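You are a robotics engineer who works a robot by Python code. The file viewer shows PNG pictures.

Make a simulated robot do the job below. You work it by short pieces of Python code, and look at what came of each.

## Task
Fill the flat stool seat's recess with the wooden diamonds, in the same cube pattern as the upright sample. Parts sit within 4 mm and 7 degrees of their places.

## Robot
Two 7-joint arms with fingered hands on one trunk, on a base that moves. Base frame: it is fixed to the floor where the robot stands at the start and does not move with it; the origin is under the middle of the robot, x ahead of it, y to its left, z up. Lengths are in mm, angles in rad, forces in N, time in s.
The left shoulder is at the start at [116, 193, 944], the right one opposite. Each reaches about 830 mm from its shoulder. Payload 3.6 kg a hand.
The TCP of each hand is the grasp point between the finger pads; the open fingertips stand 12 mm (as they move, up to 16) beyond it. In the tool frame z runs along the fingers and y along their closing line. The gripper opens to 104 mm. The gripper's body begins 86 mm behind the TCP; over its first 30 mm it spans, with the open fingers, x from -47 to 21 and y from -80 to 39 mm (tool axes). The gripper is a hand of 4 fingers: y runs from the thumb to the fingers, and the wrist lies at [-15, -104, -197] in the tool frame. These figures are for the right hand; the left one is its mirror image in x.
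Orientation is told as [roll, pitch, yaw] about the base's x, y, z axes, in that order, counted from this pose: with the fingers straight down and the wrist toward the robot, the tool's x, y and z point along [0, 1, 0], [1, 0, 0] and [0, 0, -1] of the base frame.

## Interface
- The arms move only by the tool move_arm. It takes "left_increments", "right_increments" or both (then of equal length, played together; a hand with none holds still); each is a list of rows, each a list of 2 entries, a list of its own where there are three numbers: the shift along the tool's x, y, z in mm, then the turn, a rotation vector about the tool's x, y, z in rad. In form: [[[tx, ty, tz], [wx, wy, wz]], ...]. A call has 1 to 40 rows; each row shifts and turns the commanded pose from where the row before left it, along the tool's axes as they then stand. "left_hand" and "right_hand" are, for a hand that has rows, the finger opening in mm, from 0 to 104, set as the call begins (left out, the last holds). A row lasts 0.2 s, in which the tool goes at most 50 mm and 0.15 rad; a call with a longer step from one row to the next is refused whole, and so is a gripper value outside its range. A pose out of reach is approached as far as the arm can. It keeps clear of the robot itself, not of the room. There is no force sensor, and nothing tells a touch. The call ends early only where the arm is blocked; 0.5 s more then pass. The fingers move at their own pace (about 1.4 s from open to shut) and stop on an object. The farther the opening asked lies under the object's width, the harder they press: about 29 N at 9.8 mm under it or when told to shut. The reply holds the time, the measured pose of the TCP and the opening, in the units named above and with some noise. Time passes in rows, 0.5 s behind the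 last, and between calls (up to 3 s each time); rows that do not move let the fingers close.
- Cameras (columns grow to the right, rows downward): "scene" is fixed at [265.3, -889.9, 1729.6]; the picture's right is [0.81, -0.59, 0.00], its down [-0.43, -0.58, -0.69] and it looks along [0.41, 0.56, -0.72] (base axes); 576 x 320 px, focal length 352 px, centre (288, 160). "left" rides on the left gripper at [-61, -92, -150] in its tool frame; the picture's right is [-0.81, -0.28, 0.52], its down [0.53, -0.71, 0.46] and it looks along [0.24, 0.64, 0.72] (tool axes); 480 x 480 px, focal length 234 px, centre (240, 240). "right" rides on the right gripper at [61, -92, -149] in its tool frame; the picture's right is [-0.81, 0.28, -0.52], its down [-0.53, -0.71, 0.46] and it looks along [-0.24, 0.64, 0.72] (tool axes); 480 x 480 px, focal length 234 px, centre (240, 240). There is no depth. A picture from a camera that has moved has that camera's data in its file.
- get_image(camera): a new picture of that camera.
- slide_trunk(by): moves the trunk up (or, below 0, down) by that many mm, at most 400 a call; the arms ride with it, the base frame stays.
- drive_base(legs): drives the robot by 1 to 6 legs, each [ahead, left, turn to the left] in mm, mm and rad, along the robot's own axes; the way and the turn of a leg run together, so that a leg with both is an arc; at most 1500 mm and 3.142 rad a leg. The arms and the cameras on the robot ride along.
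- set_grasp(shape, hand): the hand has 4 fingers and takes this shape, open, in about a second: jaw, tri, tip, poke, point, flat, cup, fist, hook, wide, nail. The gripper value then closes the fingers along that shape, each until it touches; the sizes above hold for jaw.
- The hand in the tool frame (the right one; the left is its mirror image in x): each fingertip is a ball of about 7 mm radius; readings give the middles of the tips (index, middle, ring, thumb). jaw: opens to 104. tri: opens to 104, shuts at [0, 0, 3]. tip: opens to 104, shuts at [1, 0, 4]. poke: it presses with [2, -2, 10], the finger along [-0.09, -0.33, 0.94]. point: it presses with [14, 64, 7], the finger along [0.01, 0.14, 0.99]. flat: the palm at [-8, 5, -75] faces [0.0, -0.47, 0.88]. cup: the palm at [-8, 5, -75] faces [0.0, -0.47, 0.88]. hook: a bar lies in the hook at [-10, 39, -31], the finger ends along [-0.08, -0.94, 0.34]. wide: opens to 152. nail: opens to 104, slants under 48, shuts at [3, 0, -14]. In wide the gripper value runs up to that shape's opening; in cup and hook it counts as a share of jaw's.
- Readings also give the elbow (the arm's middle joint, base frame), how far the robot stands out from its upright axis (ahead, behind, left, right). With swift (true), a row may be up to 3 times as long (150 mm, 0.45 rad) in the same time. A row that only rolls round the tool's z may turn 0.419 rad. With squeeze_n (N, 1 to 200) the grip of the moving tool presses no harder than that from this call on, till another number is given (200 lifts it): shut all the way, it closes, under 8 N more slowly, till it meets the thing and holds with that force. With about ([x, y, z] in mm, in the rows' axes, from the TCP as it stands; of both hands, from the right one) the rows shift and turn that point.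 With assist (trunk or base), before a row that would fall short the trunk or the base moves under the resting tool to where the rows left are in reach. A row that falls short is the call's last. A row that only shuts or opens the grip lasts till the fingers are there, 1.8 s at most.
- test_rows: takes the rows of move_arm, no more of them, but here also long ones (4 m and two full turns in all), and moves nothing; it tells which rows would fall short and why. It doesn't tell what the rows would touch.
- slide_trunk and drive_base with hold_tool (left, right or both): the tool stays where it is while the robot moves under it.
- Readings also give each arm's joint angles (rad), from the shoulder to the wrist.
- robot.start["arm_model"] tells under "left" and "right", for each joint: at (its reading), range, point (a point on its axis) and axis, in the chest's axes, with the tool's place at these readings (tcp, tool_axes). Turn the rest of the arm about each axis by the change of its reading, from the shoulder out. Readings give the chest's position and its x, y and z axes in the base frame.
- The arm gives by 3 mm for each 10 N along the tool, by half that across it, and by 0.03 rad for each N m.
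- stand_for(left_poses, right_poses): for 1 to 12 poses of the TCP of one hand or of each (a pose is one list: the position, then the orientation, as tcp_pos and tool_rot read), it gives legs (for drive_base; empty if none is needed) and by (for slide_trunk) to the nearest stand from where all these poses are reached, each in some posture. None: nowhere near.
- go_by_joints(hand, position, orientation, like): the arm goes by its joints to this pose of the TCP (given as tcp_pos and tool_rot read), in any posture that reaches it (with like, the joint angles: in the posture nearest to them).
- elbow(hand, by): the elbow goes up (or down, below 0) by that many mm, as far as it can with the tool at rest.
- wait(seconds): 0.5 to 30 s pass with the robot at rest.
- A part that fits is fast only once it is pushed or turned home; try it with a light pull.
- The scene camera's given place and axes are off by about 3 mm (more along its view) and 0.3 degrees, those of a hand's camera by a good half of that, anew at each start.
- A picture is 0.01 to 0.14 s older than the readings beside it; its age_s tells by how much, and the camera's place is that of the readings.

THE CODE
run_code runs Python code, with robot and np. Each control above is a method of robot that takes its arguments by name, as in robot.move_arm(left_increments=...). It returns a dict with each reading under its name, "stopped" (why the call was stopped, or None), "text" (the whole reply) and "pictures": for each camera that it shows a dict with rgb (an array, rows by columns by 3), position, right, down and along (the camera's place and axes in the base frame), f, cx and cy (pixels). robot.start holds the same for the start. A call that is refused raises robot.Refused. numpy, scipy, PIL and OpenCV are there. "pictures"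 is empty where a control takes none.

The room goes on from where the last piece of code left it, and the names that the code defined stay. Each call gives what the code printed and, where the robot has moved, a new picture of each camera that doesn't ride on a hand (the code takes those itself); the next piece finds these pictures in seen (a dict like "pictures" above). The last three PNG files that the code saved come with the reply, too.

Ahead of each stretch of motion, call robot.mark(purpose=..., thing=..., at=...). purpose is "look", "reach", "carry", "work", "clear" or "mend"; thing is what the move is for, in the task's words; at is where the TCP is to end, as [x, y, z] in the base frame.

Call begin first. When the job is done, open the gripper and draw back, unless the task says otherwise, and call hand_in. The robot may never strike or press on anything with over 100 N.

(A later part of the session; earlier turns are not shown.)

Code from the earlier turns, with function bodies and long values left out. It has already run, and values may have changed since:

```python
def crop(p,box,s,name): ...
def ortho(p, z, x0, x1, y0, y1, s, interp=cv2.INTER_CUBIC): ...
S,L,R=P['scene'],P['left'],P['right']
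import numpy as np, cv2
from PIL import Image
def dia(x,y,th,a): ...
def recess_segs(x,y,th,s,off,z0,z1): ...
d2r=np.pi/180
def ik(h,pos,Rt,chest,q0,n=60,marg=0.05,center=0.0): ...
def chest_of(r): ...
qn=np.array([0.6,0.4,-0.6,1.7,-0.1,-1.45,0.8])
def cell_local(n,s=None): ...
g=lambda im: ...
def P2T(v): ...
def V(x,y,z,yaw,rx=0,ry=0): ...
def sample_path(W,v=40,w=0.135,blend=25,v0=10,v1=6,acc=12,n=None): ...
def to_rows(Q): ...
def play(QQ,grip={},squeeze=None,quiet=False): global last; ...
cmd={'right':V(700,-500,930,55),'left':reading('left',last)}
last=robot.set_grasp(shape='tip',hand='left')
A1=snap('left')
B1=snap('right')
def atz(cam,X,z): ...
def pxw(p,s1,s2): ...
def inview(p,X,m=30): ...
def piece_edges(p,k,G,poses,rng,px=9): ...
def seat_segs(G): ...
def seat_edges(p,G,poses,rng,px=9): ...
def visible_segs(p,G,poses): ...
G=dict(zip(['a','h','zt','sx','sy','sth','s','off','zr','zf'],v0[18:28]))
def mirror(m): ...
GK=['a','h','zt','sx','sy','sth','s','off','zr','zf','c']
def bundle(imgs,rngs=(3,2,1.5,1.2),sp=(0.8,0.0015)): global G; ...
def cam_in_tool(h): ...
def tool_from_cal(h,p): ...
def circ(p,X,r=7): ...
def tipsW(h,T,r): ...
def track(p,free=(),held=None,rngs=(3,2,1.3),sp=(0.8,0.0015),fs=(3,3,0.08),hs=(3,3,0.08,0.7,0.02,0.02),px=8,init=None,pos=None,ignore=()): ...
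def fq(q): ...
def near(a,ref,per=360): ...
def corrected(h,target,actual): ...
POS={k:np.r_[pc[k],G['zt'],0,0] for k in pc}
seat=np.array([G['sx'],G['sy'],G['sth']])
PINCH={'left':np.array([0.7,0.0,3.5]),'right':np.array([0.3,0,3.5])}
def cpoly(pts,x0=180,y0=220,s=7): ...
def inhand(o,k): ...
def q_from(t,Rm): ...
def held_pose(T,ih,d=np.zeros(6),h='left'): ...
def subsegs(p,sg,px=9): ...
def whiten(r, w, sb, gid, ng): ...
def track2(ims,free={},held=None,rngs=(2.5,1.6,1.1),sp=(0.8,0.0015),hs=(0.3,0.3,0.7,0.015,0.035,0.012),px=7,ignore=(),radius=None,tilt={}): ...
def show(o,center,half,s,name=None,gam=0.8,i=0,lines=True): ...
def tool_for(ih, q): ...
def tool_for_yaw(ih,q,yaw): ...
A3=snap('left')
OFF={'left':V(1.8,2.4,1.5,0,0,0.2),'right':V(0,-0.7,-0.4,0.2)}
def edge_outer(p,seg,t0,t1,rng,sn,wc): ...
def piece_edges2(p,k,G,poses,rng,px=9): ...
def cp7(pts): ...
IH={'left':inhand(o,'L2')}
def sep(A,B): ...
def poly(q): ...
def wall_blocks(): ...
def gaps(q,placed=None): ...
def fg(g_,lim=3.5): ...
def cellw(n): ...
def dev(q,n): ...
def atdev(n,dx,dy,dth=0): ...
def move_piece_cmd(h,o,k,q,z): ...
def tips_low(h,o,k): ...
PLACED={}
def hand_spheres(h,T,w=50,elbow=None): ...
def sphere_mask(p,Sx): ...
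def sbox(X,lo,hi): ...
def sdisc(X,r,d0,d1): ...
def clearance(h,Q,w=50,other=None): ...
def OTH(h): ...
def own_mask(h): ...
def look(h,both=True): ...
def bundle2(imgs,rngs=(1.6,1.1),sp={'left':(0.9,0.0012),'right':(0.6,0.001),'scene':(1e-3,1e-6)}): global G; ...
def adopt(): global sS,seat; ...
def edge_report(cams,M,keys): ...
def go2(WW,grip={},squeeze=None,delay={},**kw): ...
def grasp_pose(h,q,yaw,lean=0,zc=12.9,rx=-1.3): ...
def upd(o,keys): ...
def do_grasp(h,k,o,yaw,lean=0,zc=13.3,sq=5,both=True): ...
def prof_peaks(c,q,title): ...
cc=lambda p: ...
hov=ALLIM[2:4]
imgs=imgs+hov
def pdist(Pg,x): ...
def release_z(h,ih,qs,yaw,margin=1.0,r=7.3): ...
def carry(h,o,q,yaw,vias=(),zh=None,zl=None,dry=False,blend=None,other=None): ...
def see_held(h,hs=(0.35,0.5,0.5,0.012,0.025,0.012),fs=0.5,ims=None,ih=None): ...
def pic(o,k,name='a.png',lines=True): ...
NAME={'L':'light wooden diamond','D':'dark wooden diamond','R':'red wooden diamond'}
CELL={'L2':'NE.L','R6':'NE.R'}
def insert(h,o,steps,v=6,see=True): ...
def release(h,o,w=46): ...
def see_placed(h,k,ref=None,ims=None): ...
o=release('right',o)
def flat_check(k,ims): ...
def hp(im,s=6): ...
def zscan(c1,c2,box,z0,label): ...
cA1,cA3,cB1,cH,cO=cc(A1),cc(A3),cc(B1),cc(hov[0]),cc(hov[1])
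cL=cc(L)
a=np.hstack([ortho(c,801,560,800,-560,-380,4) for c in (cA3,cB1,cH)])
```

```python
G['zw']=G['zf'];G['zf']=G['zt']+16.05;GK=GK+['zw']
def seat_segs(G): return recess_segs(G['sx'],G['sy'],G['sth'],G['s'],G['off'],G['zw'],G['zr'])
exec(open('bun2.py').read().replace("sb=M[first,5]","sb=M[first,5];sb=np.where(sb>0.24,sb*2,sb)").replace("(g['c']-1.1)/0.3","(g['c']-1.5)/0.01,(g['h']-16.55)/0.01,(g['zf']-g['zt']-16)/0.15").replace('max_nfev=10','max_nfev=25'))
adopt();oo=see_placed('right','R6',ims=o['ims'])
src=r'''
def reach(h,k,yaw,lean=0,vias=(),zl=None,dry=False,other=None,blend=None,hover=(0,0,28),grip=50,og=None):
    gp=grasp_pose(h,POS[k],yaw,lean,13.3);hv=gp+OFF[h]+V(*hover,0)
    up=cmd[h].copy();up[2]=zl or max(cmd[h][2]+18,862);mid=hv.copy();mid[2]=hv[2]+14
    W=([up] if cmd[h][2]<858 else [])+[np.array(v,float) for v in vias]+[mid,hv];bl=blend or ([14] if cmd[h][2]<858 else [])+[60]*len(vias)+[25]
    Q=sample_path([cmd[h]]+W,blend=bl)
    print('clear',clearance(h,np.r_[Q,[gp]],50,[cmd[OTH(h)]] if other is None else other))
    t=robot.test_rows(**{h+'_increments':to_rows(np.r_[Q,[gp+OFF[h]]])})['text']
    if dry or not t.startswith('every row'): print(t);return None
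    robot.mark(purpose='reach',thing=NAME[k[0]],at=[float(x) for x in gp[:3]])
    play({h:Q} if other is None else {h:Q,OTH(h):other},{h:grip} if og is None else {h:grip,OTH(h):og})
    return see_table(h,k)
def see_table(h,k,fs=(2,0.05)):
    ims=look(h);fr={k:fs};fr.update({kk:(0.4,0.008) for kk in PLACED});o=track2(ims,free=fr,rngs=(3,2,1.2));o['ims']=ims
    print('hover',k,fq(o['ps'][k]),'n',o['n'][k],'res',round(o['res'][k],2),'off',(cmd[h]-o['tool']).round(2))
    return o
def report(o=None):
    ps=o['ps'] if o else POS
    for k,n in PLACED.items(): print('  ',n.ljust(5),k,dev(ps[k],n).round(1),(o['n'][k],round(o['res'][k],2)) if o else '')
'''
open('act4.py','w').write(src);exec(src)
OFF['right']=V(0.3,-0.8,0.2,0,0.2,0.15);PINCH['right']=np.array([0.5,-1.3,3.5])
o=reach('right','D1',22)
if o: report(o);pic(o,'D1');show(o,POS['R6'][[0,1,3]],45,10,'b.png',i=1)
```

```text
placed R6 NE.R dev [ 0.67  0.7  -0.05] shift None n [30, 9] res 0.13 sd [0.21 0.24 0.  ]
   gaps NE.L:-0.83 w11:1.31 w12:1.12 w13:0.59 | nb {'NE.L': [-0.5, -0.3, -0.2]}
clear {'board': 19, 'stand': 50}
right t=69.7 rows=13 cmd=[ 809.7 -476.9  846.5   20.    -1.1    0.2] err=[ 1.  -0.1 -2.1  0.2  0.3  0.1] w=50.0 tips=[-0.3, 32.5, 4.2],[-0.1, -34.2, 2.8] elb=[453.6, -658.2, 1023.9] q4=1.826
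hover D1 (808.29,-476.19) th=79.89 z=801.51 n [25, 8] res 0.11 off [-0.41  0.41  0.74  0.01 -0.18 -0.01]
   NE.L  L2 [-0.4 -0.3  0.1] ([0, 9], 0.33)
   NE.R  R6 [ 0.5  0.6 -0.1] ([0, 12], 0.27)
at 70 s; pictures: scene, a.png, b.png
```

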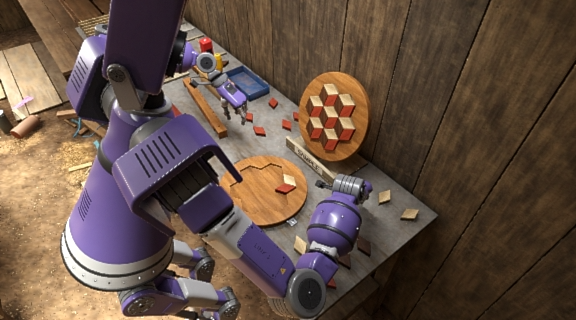

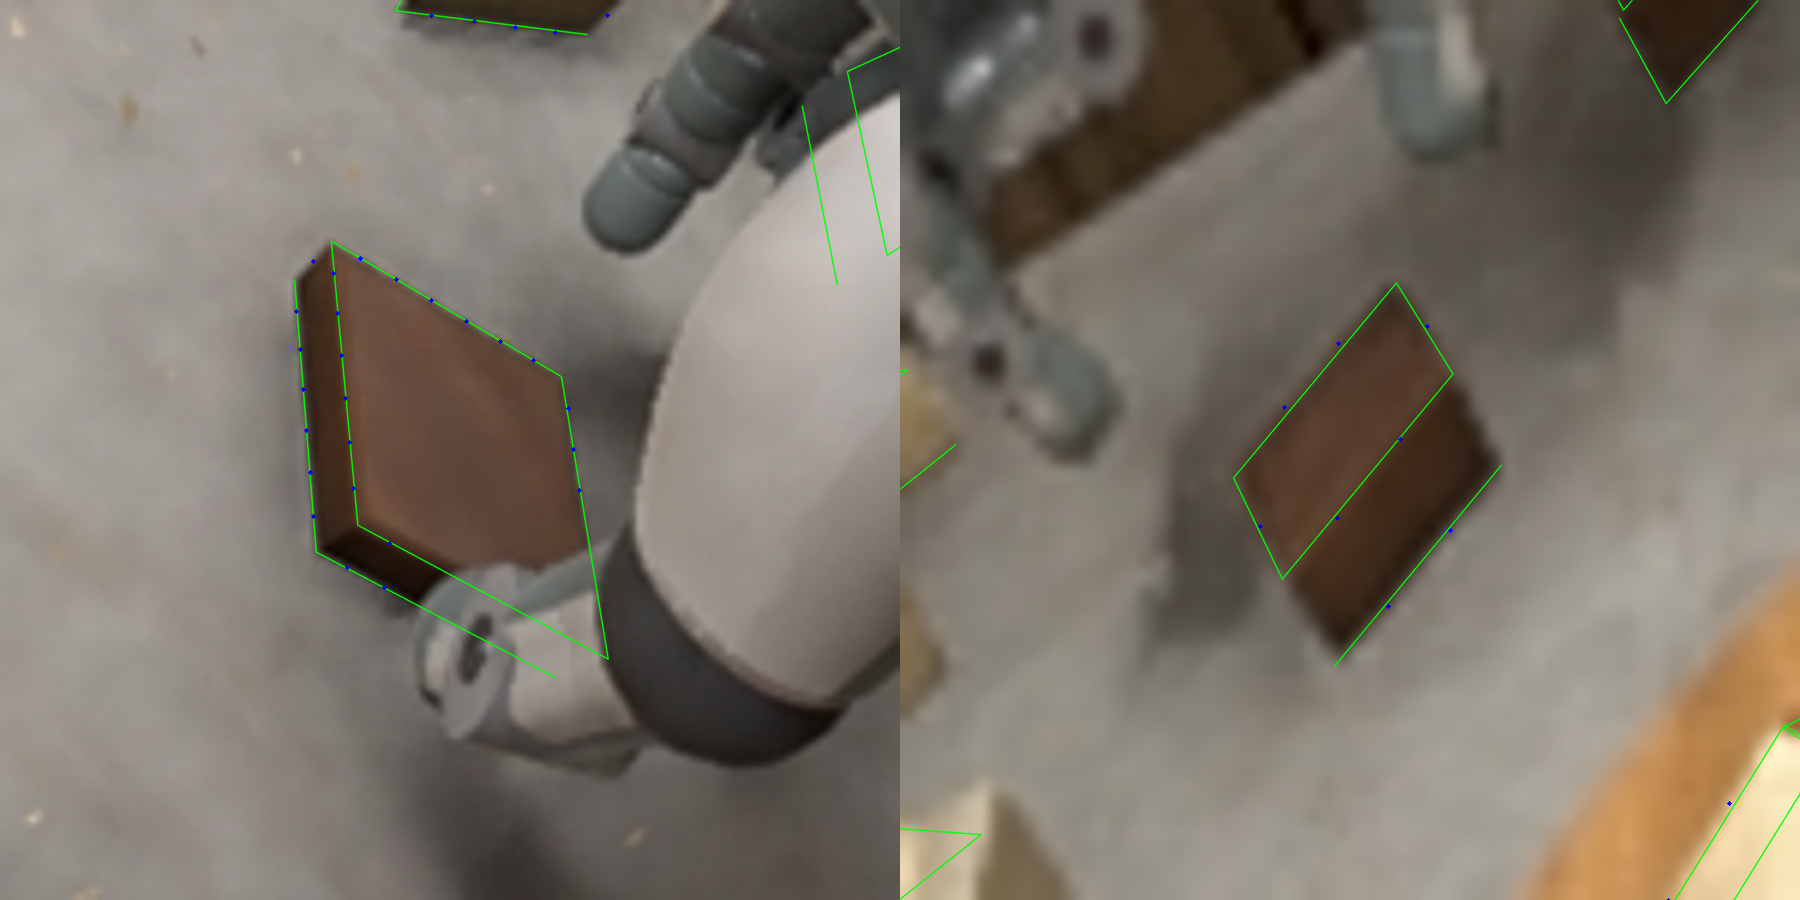

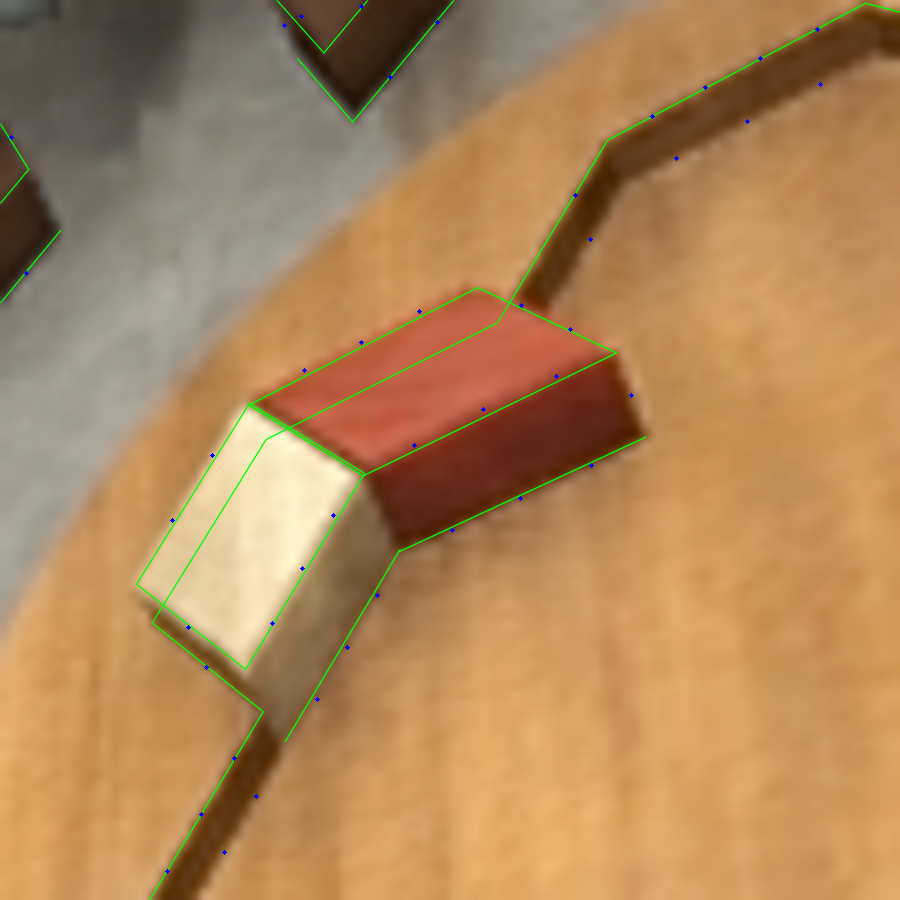

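```python
src=r'''
def poly(q): return dia(q[0],q[1],q[2],40.95)
U_=np.array([np.cos(-np.pi/6),np.sin(-np.pi/6)])
def plan(n,want=None,walls=False,rad=5.0,need=2.6):
    c=cell_local(n)[:2]
    d=np.array(want,float) if want is not None else U_*min(1.6,0.3+0.011*(95-c@U_))
    best=None
    for dx in np.arange(-1.5,1.51,0.1):
        for dy in np.arange(-1.5,1.51,0.1):
            e=dx*dx+dy*dy
            if best and e>=best[0]: continue
            if min([v for k,v in gaps(atdev(n,d[0]+dx,d[1]+dy),[]).items()]+[9])>=0.15: best=(e,d+[dx,dy])
    d=best[1];be=None
    for r in np.arange(0,rad+0.1,0.5):
        for a in np.arange(0,360,15)*d2r:
            e=d+r*np.array([np.cos(a),np.sin(a)]);m=min([v for k,v in gaps(atdev(n,*e)).items() if walls or k[0]!='w']+[9])
            s=min(m,need)-0.05*r
            if be is None or s>be[0]: be=(s,e)
    print(n,'final',d.round(2),fg(gaps(atdev(n,*d))),'| entry',be[1].round(2),fg(gaps(atdev(n,*be[1]))))
    return d,be[1]
def aim(n,d,yaw,back=0.8):
    a=yaw*d2r-seat[2];return np.array(d)-back*np.array([np.cos(a),np.sin(a)])
'''
open('plan2.py','w').write(src);exec(src)
upd(o,PLACED);CELL['D1']='NE.D'
df,de=plan('NE.D')
o=do_grasp('right','D1',o,22,zc=13.0)
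zrel=release_z('right',IH['right'],[atdev('NE.D',*de),atdev('NE.D',*df)],-28);print(zrel-G['zf'])
o2=carry('right',o,atdev('NE.D',*de),-28,vias=[V(715,-390,870,-5)])
if o2: o=o2;pic(o,'D1')
```

```text
NE.D final [ 0.64 -0.37] NE.L:-0.02 NE.R:-0.08 w14:0.63 w15:0.84 | entry [-1.11  2.66] NE.L:3.01 NE.R:2.96 w14:2.82 w15:2.82
right t=70.7 rows=3 cmd=[ 809.2 -475.8  818.8   19.9   -1.5   -0. ] err=[ 0.1 -1.8  0.2  0.1 -0.1  0.1] w=50.0 tips=[-0.3, 32.5, 4.2],[-0.1, -34.2, 2.8] elb=[448.8, -652.3, 1018.5] q4=1.773
right t=72.0 rows=1 cmd=[ 809.2 -475.8  818.8   19.9   -1.5   -0. ] err=[ 0.3 -1.5  0.1  0.1 -0.1  0.1] w=33.6 tips=[0.3, 20.2, 3.8],[0.1, -26.5, 2.9] elb=[448.8, -652.3, 1018.5] q4=1.773
grasp D1 tool [ 810.27 -475.51  818.4    20.06   -1.68    0.03] off [-1.07 -0.32  0.38 -0.16  0.2  -0.04] (807.38,-476.35) th=79.93 z=801.51 moved [-0.91 -0.16] 0.05 inhand [ 0.2  -3.5  16.79] tips [13.7, 13.2] [28, 6] 0.13
11.175830265865557
clear {'board': 52}
right t=74.6 rows=11 cmd=[ 686.9 -256.5  856.4  -28.3   -1.5   -0. ] err=[ 0.6 -0.   2.2  0.1 -0.2  0. ] w=31.6 tips=[0.9, 21.6, 3.8],[0.1, -25.0, 2.8] elb=[440.6, -439.2, 932.4] q4=2.026
held D1 dev [-1.66  0.45  0.48] z-zf 22.9 tilt [-1.7  0.4] d [ 0.22  0.19  0.51 -0.45 -1.55 -0.46] n [38, 16] res 0.23 off [-0.4   1.58 -1.47 -0.24  0.19  0.11]
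   gaps NE.L:2.30 NE.R:0.78 w14:2.47 w15:2.47 | nb {'NE.L': [-0.0, 0.2, -0.6], 'NE.R': [0.6, 0.4, 0.0]}
at 75 s; pictures: scene, a.png
```

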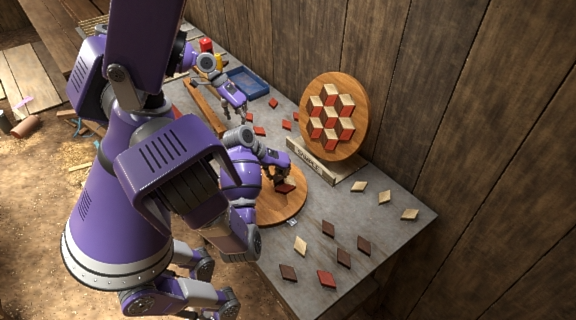

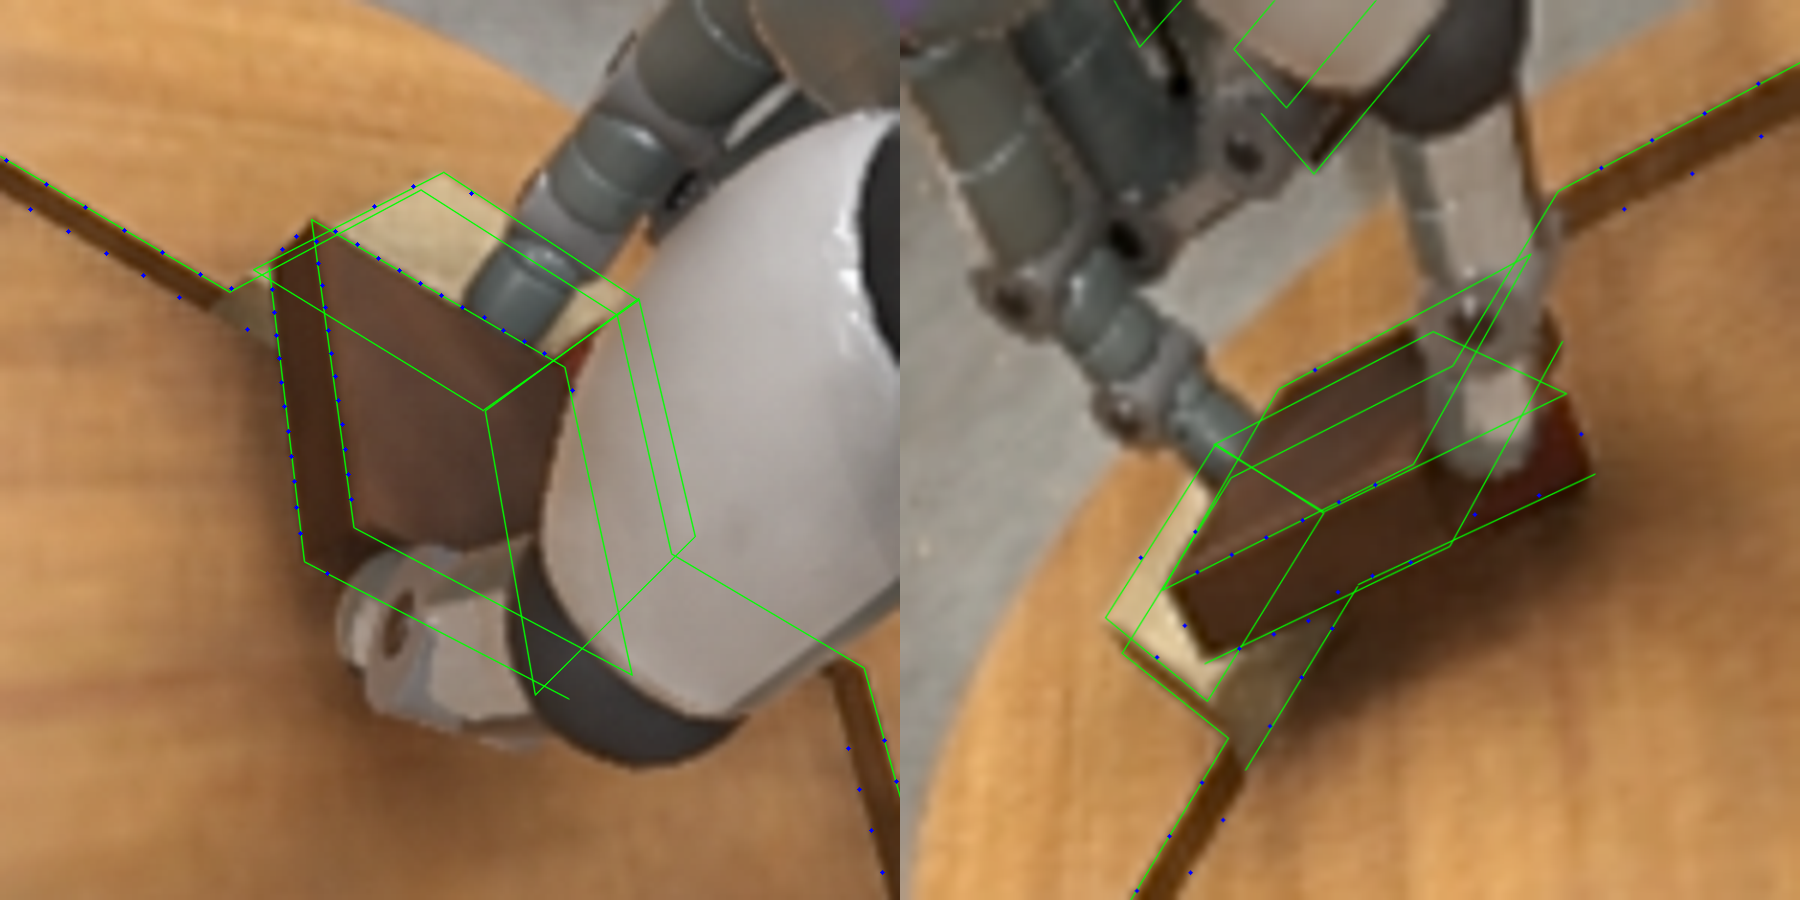

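```python
n='NE.D';zrel=G['zf']+11.6
o=insert('right',o,[(atdev(n,-1.4,2.2),zrel+0.3),(atdev(n,*(aim(n,df,-28,0.5)+[0.2,-0.4])),zrel)])
pic(o,'D1')
```

```text
right t=75.8 rows=5 cmd=[ 689.  -257.4  845.1  -28.8   -1.5   -0. ] err=[-0.7 -0.5  1.4  0.2 -0.1  0. ] w=30.6 tips=[0.1, 20.6, 3.8],[0.1, -25.0, 2.8] elb=[442.1, -446.6, 932.1] q4=2.0
held D1 dev [-0.01  0.79 -2.18] z-zf 11.12 tilt [-0.7 -0.6] d [ 0.24  0.14  0.36 -0.94 -0.3   1.66] n [39, 16] res 0.23 off [ 0.29  0.63 -0.86 -0.13  0.15  0.03]
   gaps NE.L:0.71 NE.R:0.96 w14:0.64 w15:0.87 | nb {'NE.L': [0.3, -0.3, -0.3], 'NE.R': [0.6, 0.4, 0.0]}
at 76 s; pictures: scene, a.png
```

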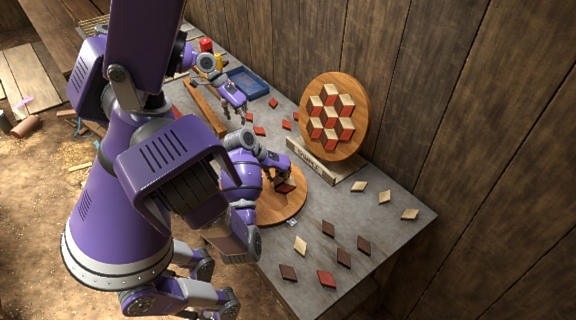

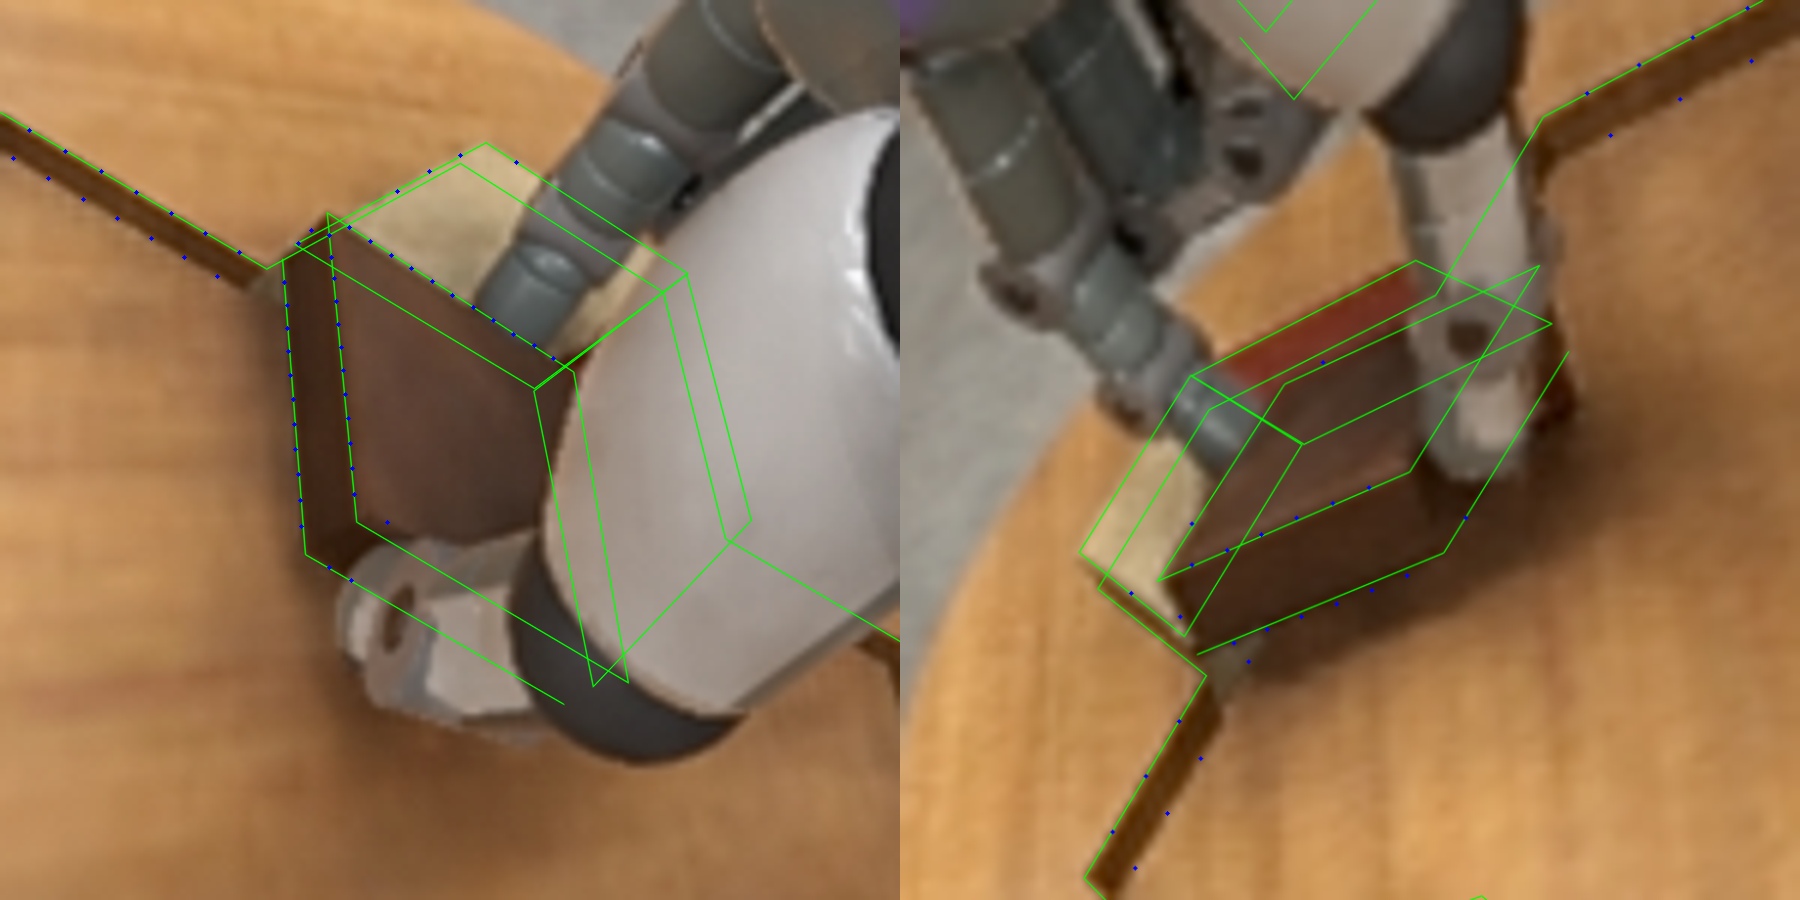

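```python
o=insert('right',o,[(atdev(n,0.3,-0.6,0),zrel)])
q=o['ps']['D1'];d=dev(q,n)
if np.hypot(*(d[:2]-[0.2,-0.2]))<1.0 and abs(d[2])<1.5: o=release('right',o);print((cmd['right']-o['tool']).round(2))
pic(o,'D1')
```

```text
right t=76.2 rows=1 cmd=[ 689.4 -258.7  845.6  -26.6   -1.5   -0. ] err=[-0.2 -1.1  1.2 -0.1 -0.2  0. ] w=30.8 tips=[0.1, 20.6, 3.8],[0.1, -25.0, 2.8] elb=[441.3, -449.4, 932.9] q4=2.016
held D1 dev [ 0.67 -0.96  0.39] z-zf 11.28 tilt [-0.1 -0.3] d [-0.04  0.01  0.17 -0.28 -0.05  0.35] n [37, 16] res 0.22 off [-0.39  0.95 -0.33  0.8   0.21 -0.18]
   gaps NE.L:0.45 NE.R:-0.62 w14:0.90 w15:1.22 | nb {'NE.L': [0.7, -0.2, -0.3], 'NE.R': [0.7, 0.4, 0.0]}
right t=77.6 rows=1 cmd=[ 689.4 -258.7  845.6  -26.6   -1.5   -0. ] err=[-0.4 -1.   1.2 -0.  -0.  -0. ] w=44.9 tips=[-0.1, 30.2, 3.2],[0.2, -30.7, 3.5] elb=[441.3, -449.4, 932.9] q4=2.016
placed D1 NE.D dev [-0.62  0.84 -1.08] shift [-1.29  1.8  -1.46] n [32, 18] res 0.25 sd [0.19 0.15 0.  ]
   gaps NE.L:2.29 NE.R:1.69 w14:1.12 w15:0.91 | nb {'NE.L': [0.8, -0.5, -0.1], 'NE.R': [0.9, -0.1, -0.3]}
[ 0.08  1.42 -0.35  0.05  0.08  0.  ]
at 78 s; pictures: scene, a.png
```

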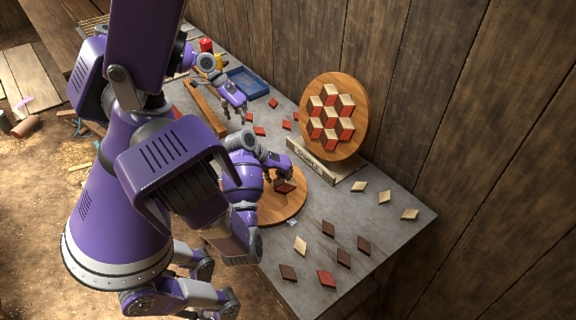

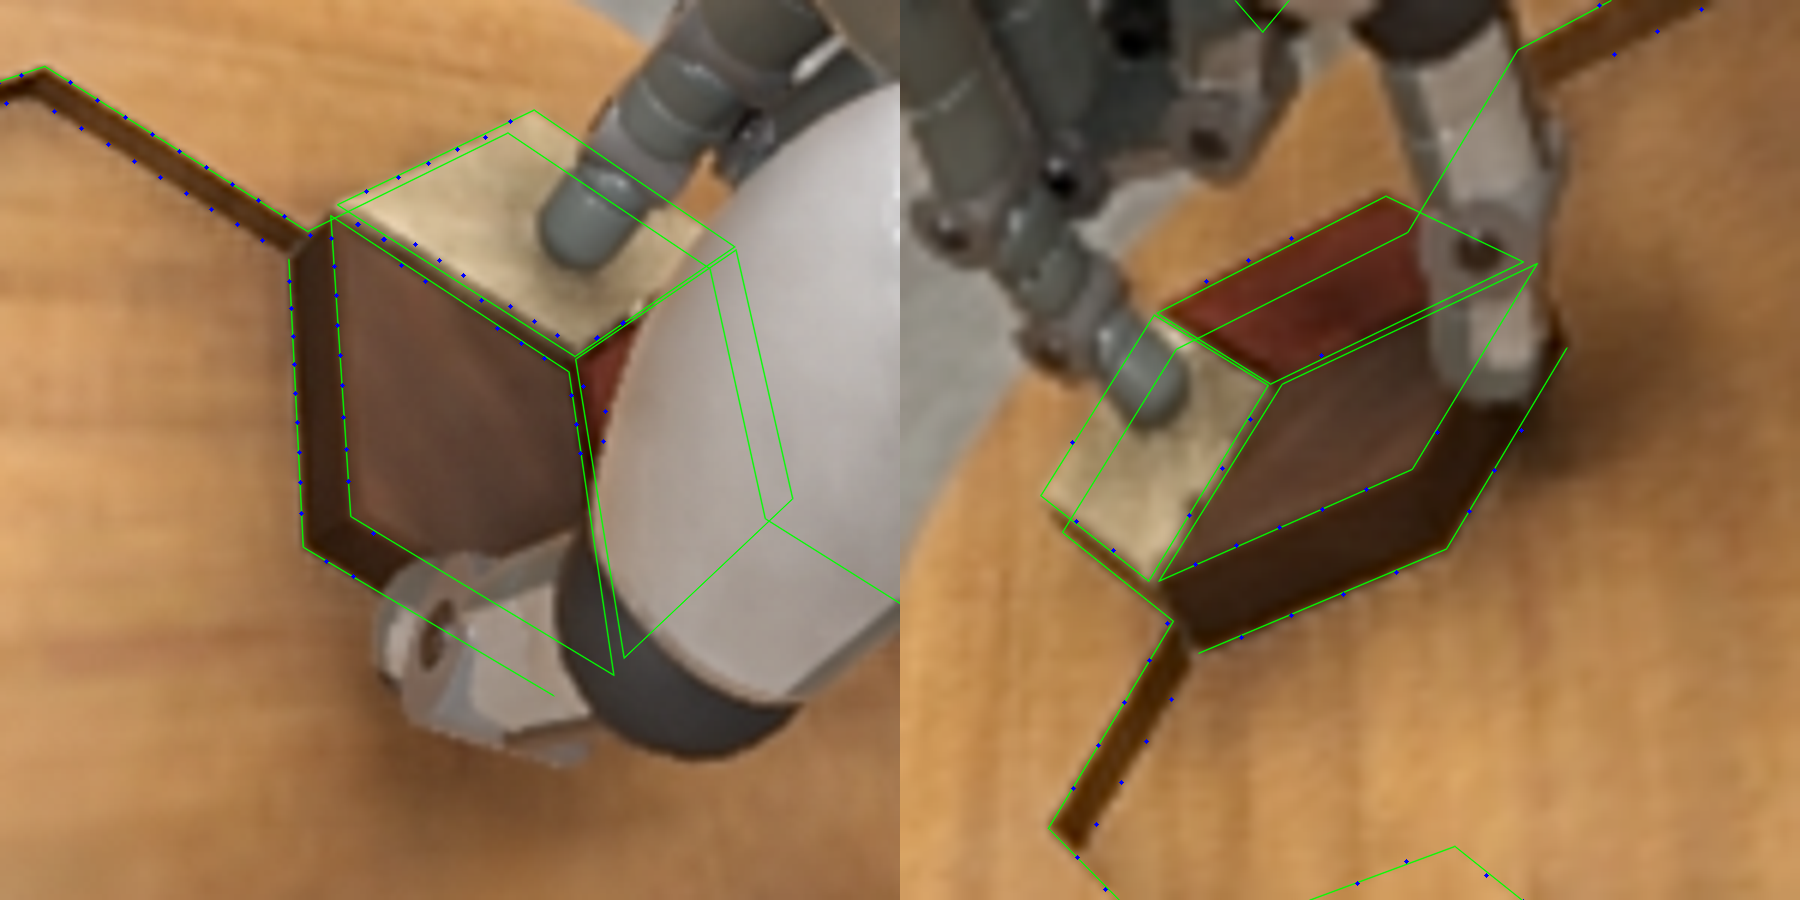

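```python
cs=chest_of(last)
def feasV(h,v,q0=None):
    t,Rt=P2T(v);q,ok,pts=ik(h,t,Rt,cs,qn if q0 is None else q0,n=80,center=0.3,marg=0.02);return ok,q,pts[3]
for k,ys in [('L3',(52,112,-68)),('L4',(-47,73)),('L5',(-72,48))]:
    for y in ys:
        for lean in (-20,-10,0,10,20):
            gp=grasp_pose('right',POS[k],y,lean,13.3);ok,q,e=feasV('right',gp)
            print(k,round(gp[3]),lean,ok,round(q[3],2),round(q[5],2),clearance('right',[gp],50),clearance('right',[gp+V(0,0,30,0)],50))
```

```text
L3 52 -20 True 1.44 -0.79 {'disc': -2, 'board': 50, 'stand': 12} {'disc': -10, 'stand': 34}
L3 52 -10 True 1.3 -0.86 {'disc': 3, 'stand': 14} {'disc': -6, 'stand': 34}
L3 52 0 True 1.12 -0.98 {'disc': 11, 'stand': 16, 'wall': 51} {'disc': 3, 'stand': 34, 'wall': 51}
L3 52 10 True 0.86 -1.13 {'disc': 21, 'stand': 17, 'wall': 39} {'disc': 12, 'stand': 34, 'wall': 39}
L3 52 20 True 0.36 -1.28 {'disc': 34, 'stand': 18, 'wall': 28} {'disc': 23, 'stand': 34, 'wall': 28}
L3 112 -20 True 0.66 -1.38 {'disc': 18, 'board': 19, 'stand': 13} {'disc': 11, 'board': 27, 'stand': 31}
L3 112 -10 False 0.31 -1.5 {'disc': 11, 'board': 24, 'stand': 13, 'wall': 36} {'disc': 2, 'board': 32, 'stand': 30, 'wall': 36}
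L3 112 0 False 0.05 -1.57 {'disc': 4, 'board': 30, 'stand': 12, 'wall': 3} {'disc': -4, 'board': 36, 'stand': 30, 'wall': 3}
L3 112 10 False 0.05 -1.67 {'disc': -2, 'board': 37, 'stand': 11, 'wall': -29} {'disc': -9, 'board': 39, 'stand': 30, 'wall': -29}
L3 112 20 False 0.46 -1.81 {'disc': 1, 'board': 42, 'stand': 10, 'wall': -60} {'disc': -11, 'board': 42, 'stand': 30, 'wall': -60}
L3 -68 -20 False 0.37 -1.65 {'disc': -49, 'board': 47, 'stand': -46, 'wall': 9} {'disc': -39, 'board': 47, 'stand': -34, 'wall': 9}
L3 -68 -10 True 0.74 -1.69 {'disc': -26, 'board': 42, 'stand': -25, 'wall': 30} {'disc': -25, 'board': 44, 'stand': -25, 'wall': 30}
L3 -68 0 True 1.05 -1.66 {'disc': -39, 'board': 35, 'stand': -16, 'wall': 54} {'disc': -29, 'board': 41, 'stand': -16, 'wall': 54}
L3 -68 10 True 1.26 -1.57 {'disc': -20, 'board': 28, 'stand': -6} {'disc': -8, 'board': 38, 'stand': -6}
L3 -68 20 True 1.4 -1.44 {'disc': 6, 'board': 21, 'stand': 15} {'disc': 18, 'board': 34, 'stand': 16}
L4 -45 -20 True 0.62 -1.42 {'disc': -24, 'stand': 32, 'wall': 9} {'disc': -19, 'stand': 32, 'wall': 9}
L4 -45 -10 True 0.93 -1.43 {'disc': -29, 'stand': 48, 'wall': 20} {'disc': -31, 'stand': 48, 'wall': 20}
L4 -45 0 True 1.13 -1.36 {'disc': -13, 'wall': 25} {'disc': -10, 'wall': 25}
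L4 -45 10 True 1.26 -1.25 {'disc': 11, 'wall': 31} {'disc': 18, 'wall': 31}
L4 -45 20 True 1.35 -1.11 {'disc': 38, 'wall': 37} {'disc': 45, 'wall': 37}
L4 75 -20 True 0.89 -1.03 {'wall': 44} {'wall': 44}
L4 75 -10 True 0.49 -1.2 {'wall': 35} {'wall': 35}
L4 75 0 False 0.53 -1.32 {'wall': 20} {'wall': 20}
L4 75 10 False 0.45 -1.47 {'wall': 4} {'wall': 4}
L4 75 20 False 0.45 -1.6 {'wall': -27} {'wall': -27}
L5 -72 -20 False 0.1 -1.35 {'disc': 52, 'wall': -42} {'disc': 58, 'wall': -42}
L5 -72 -10 False 0.09 -1.22 {'wall': -20} {'wall': -20}
L5 -72 0 True 0.63 -1.33 {'wall': 4} {'wall': 4}
L5 -72 10 True 0.94 -1.29 {'wall': 30} {'wall': 30}
L5 -72 20 True 1.11 -1.19 {'wall': 45} {'wall': 45}
L5 48 -20 True 0.9 -0.81 {'wall': 27} {'wall': 27}
L5 48 -10 True 0.56 -1.0 {'wall': 20} {'wall': 20}
L5 48 0 False 0.45 -1.15 {'wall': 8} {'wall': 8}
L5 48 10 False 0.45 -1.29 {'wall': -4} {'wall': -4}
L5 48 20 False 0.45 -1.44 {'wall': -14} {'wall': -14}
at 78 s; pictures: none, as the robot has not moved
```

```python
CELL['L3']='E.L'
o=reach('right','L3',52,lean=10,vias=[V(715,-390,872,5,0,3),V(840,-470,868,45,-1,9)],hover=(-3,-6,26))
if o: report(o);pic(o,'L3');crop(o['ims'][0],(0,0,480,480),2,'b.png')
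```

```text
clear {'disc': 18, 'board': 37, 'stand': 17, 'wall': 39}
right t=81.1 rows=15 cmd=[ 900.5 -427.3  844.4   51.7   -1.1   10.2] err=[ 1.1  0.7  0.4  0.4 -0.2 -0.1] w=49.1 tips=[-0.5, 32.3, 4.8],[-0.6, -33.1, 2.8] elb=[582.9, -572.8, 1058.2] q4=0.96
hover L3 (902.33,-421.05) th=171.71 z=801.51 n [20, 1] res 0.21 off [-0.23 -0.35 -0.54 -0.28  0.15  0.07]
   NE.L  L2 [ 0.7 -0.6 -0.1] ([0, 6], 0.16)
   NE.R  R6 [ 0.8 -0.3 -0.2] ([0, 5], 0.13)
   NE.D  D1 [-0.4  1.  -1.1] ([0, 18], 0.32)
at 81 s; pictures: scene, a.png, b.png
```

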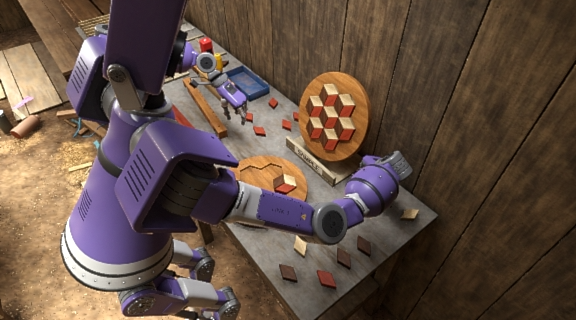

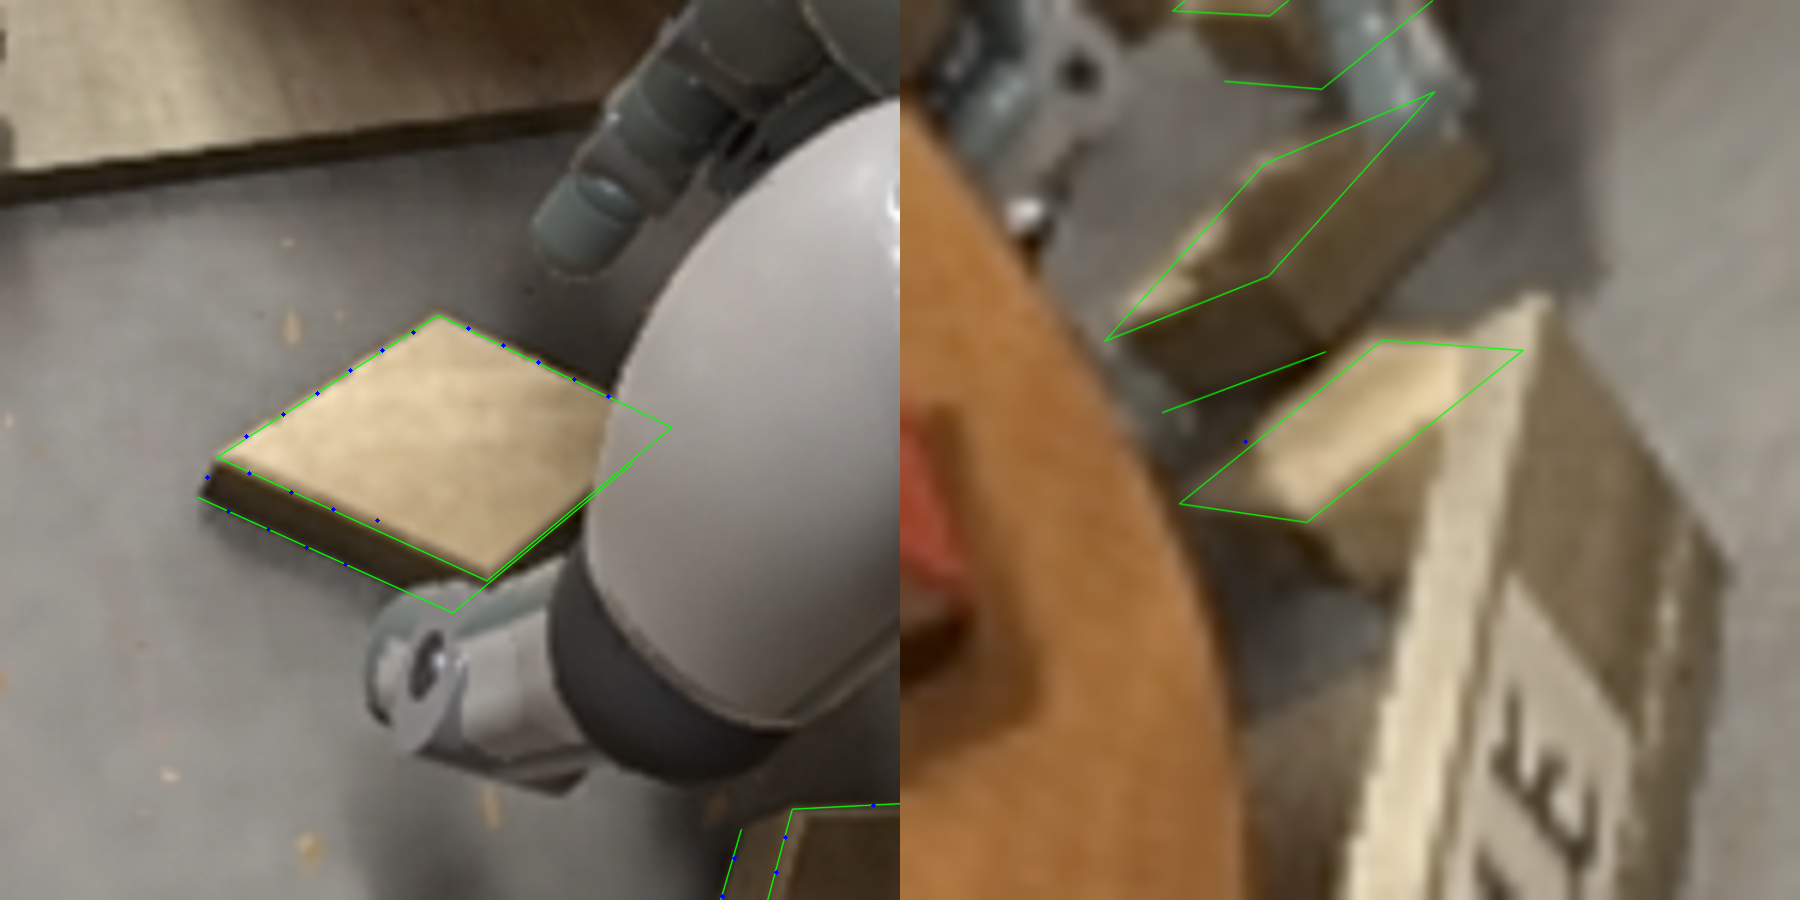

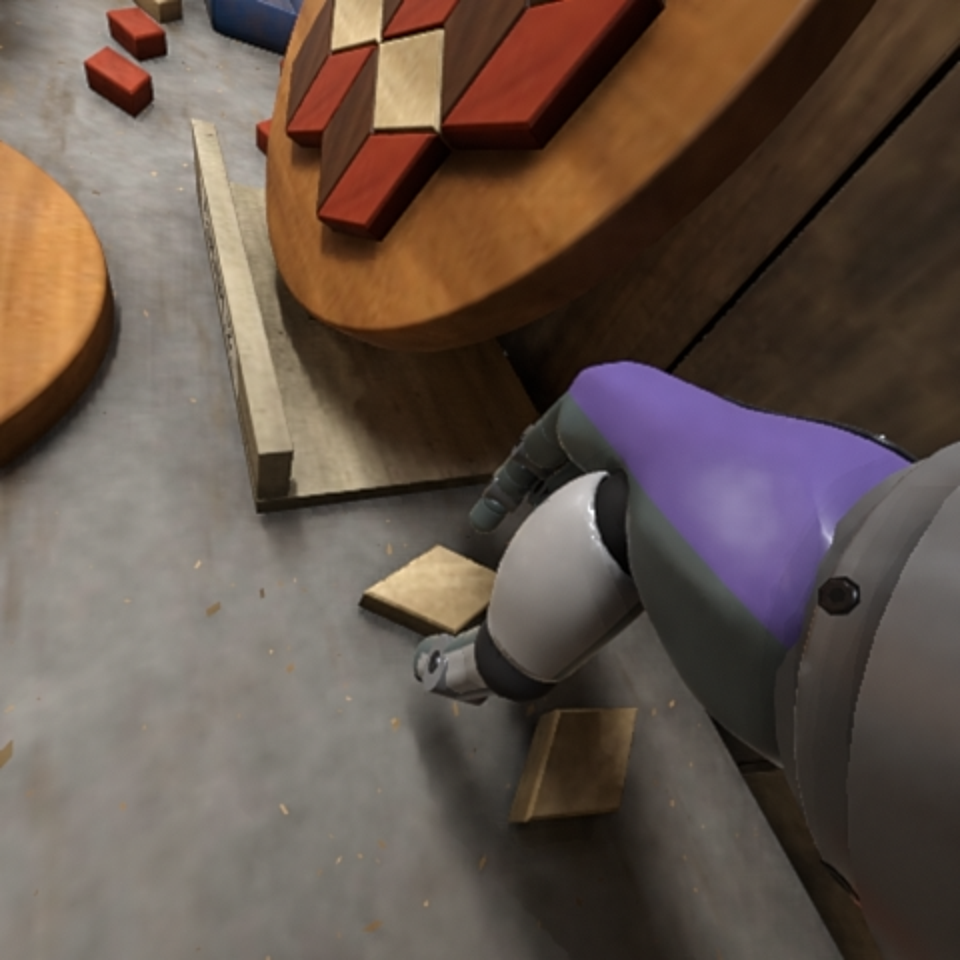

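```python
upd(o,PLACED);n='E.L';df,de=plan(n,walls=True)
o=do_grasp('right','L3',o,52,lean=10,zc=13.0);pic(o,'L3','b.png')
zrel=release_z('right',IH['right'],[atdev(n,*de),atdev(n,*df)],-28);print(zrel-G['zf'])
o2=carry('right',o,atdev(n,*de),-28,vias=[V(850,-460,866,45,-1,10),V(730,-400,870,0,-1,10)],zl=846,blend=[12,40,60,18])
if o2: o=o2;pic(o,'L3')
```

```text
E.L final [ 0.24 -0.27] NE.R:1.35 NE.D:3.25 w10:0.73 w11:0.18 w12:0.39 | entry [-3.22  1.73] NE.R:3.37 w10:2.73
right t=82.2 rows=3 cmd=[ 903.7 -421.1  817.4   51.4   -1.1   10.1] err=[-0.3 -0.1 -1.3 -0.1 -0.1  0.1] w=49.1 tips=[-0.5, 32.3, 4.8],[-0.6, -33.1, 2.8] elb=[588.9, -558.5, 1055.2] q4=0.85
right t=83.7 rows=1 cmd=[ 903.7 -421.1  817.4   51.4   -1.1   10.1] err=[-0.3 -0.5 -1.3 -0.1 -0.1 -0. ] w=31.2 tips=[0.6, 20.7, 4.8],[0.1, -26.2, 4.0] elb=[588.9, -558.5, 1055.2] q4=0.852
grasp L3 tool [ 904.47 -420.61  817.12   51.42   -1.16   10.09] off [-0.75 -0.51  0.24  0.    0.01 -0.02] (902.39,-421.32) th=172.12 z=801.51 moved [ 0.07 -0.28] 0.41 inhand [-1.57 -2.17 15.53] tips [11.4, 11.2] [20, 0] 0.4
4.36471049215254
clear {'disc': 18, 'board': 41, 'stand': 22, 'wall': 38}
right t=87.2 rows=15 cmd=[ 653.8 -313.5  855.   -29.    -1.1   10.1] err=[ 0.4 -0.1  1.4  0.3 -0.1 -0.2] w=30.5 tips=[0.6, 20.7, 4.8],[1.6, -26.8, 3.8] elb=[378.2, -518.8, 930.6] q4=2.32
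held L3 dev [-5.46  1.19 -0.41] z-zf 22.03 tilt [-1.2  0.5] d [ 0.16 -1.54  0.03 -0.21 -1.05  0.59] n [30, 13] res 0.31 off [ 0.1   0.7  -0.28 -0.23  0.09  0.22]
   gaps w10:2.20 | nb {'NE.R': [0.4, -0.6, 0.1], 'NE.D': [-0.5, 1.2, -1.0]}
at 87 s; pictures: scene, b.png, a.png
```

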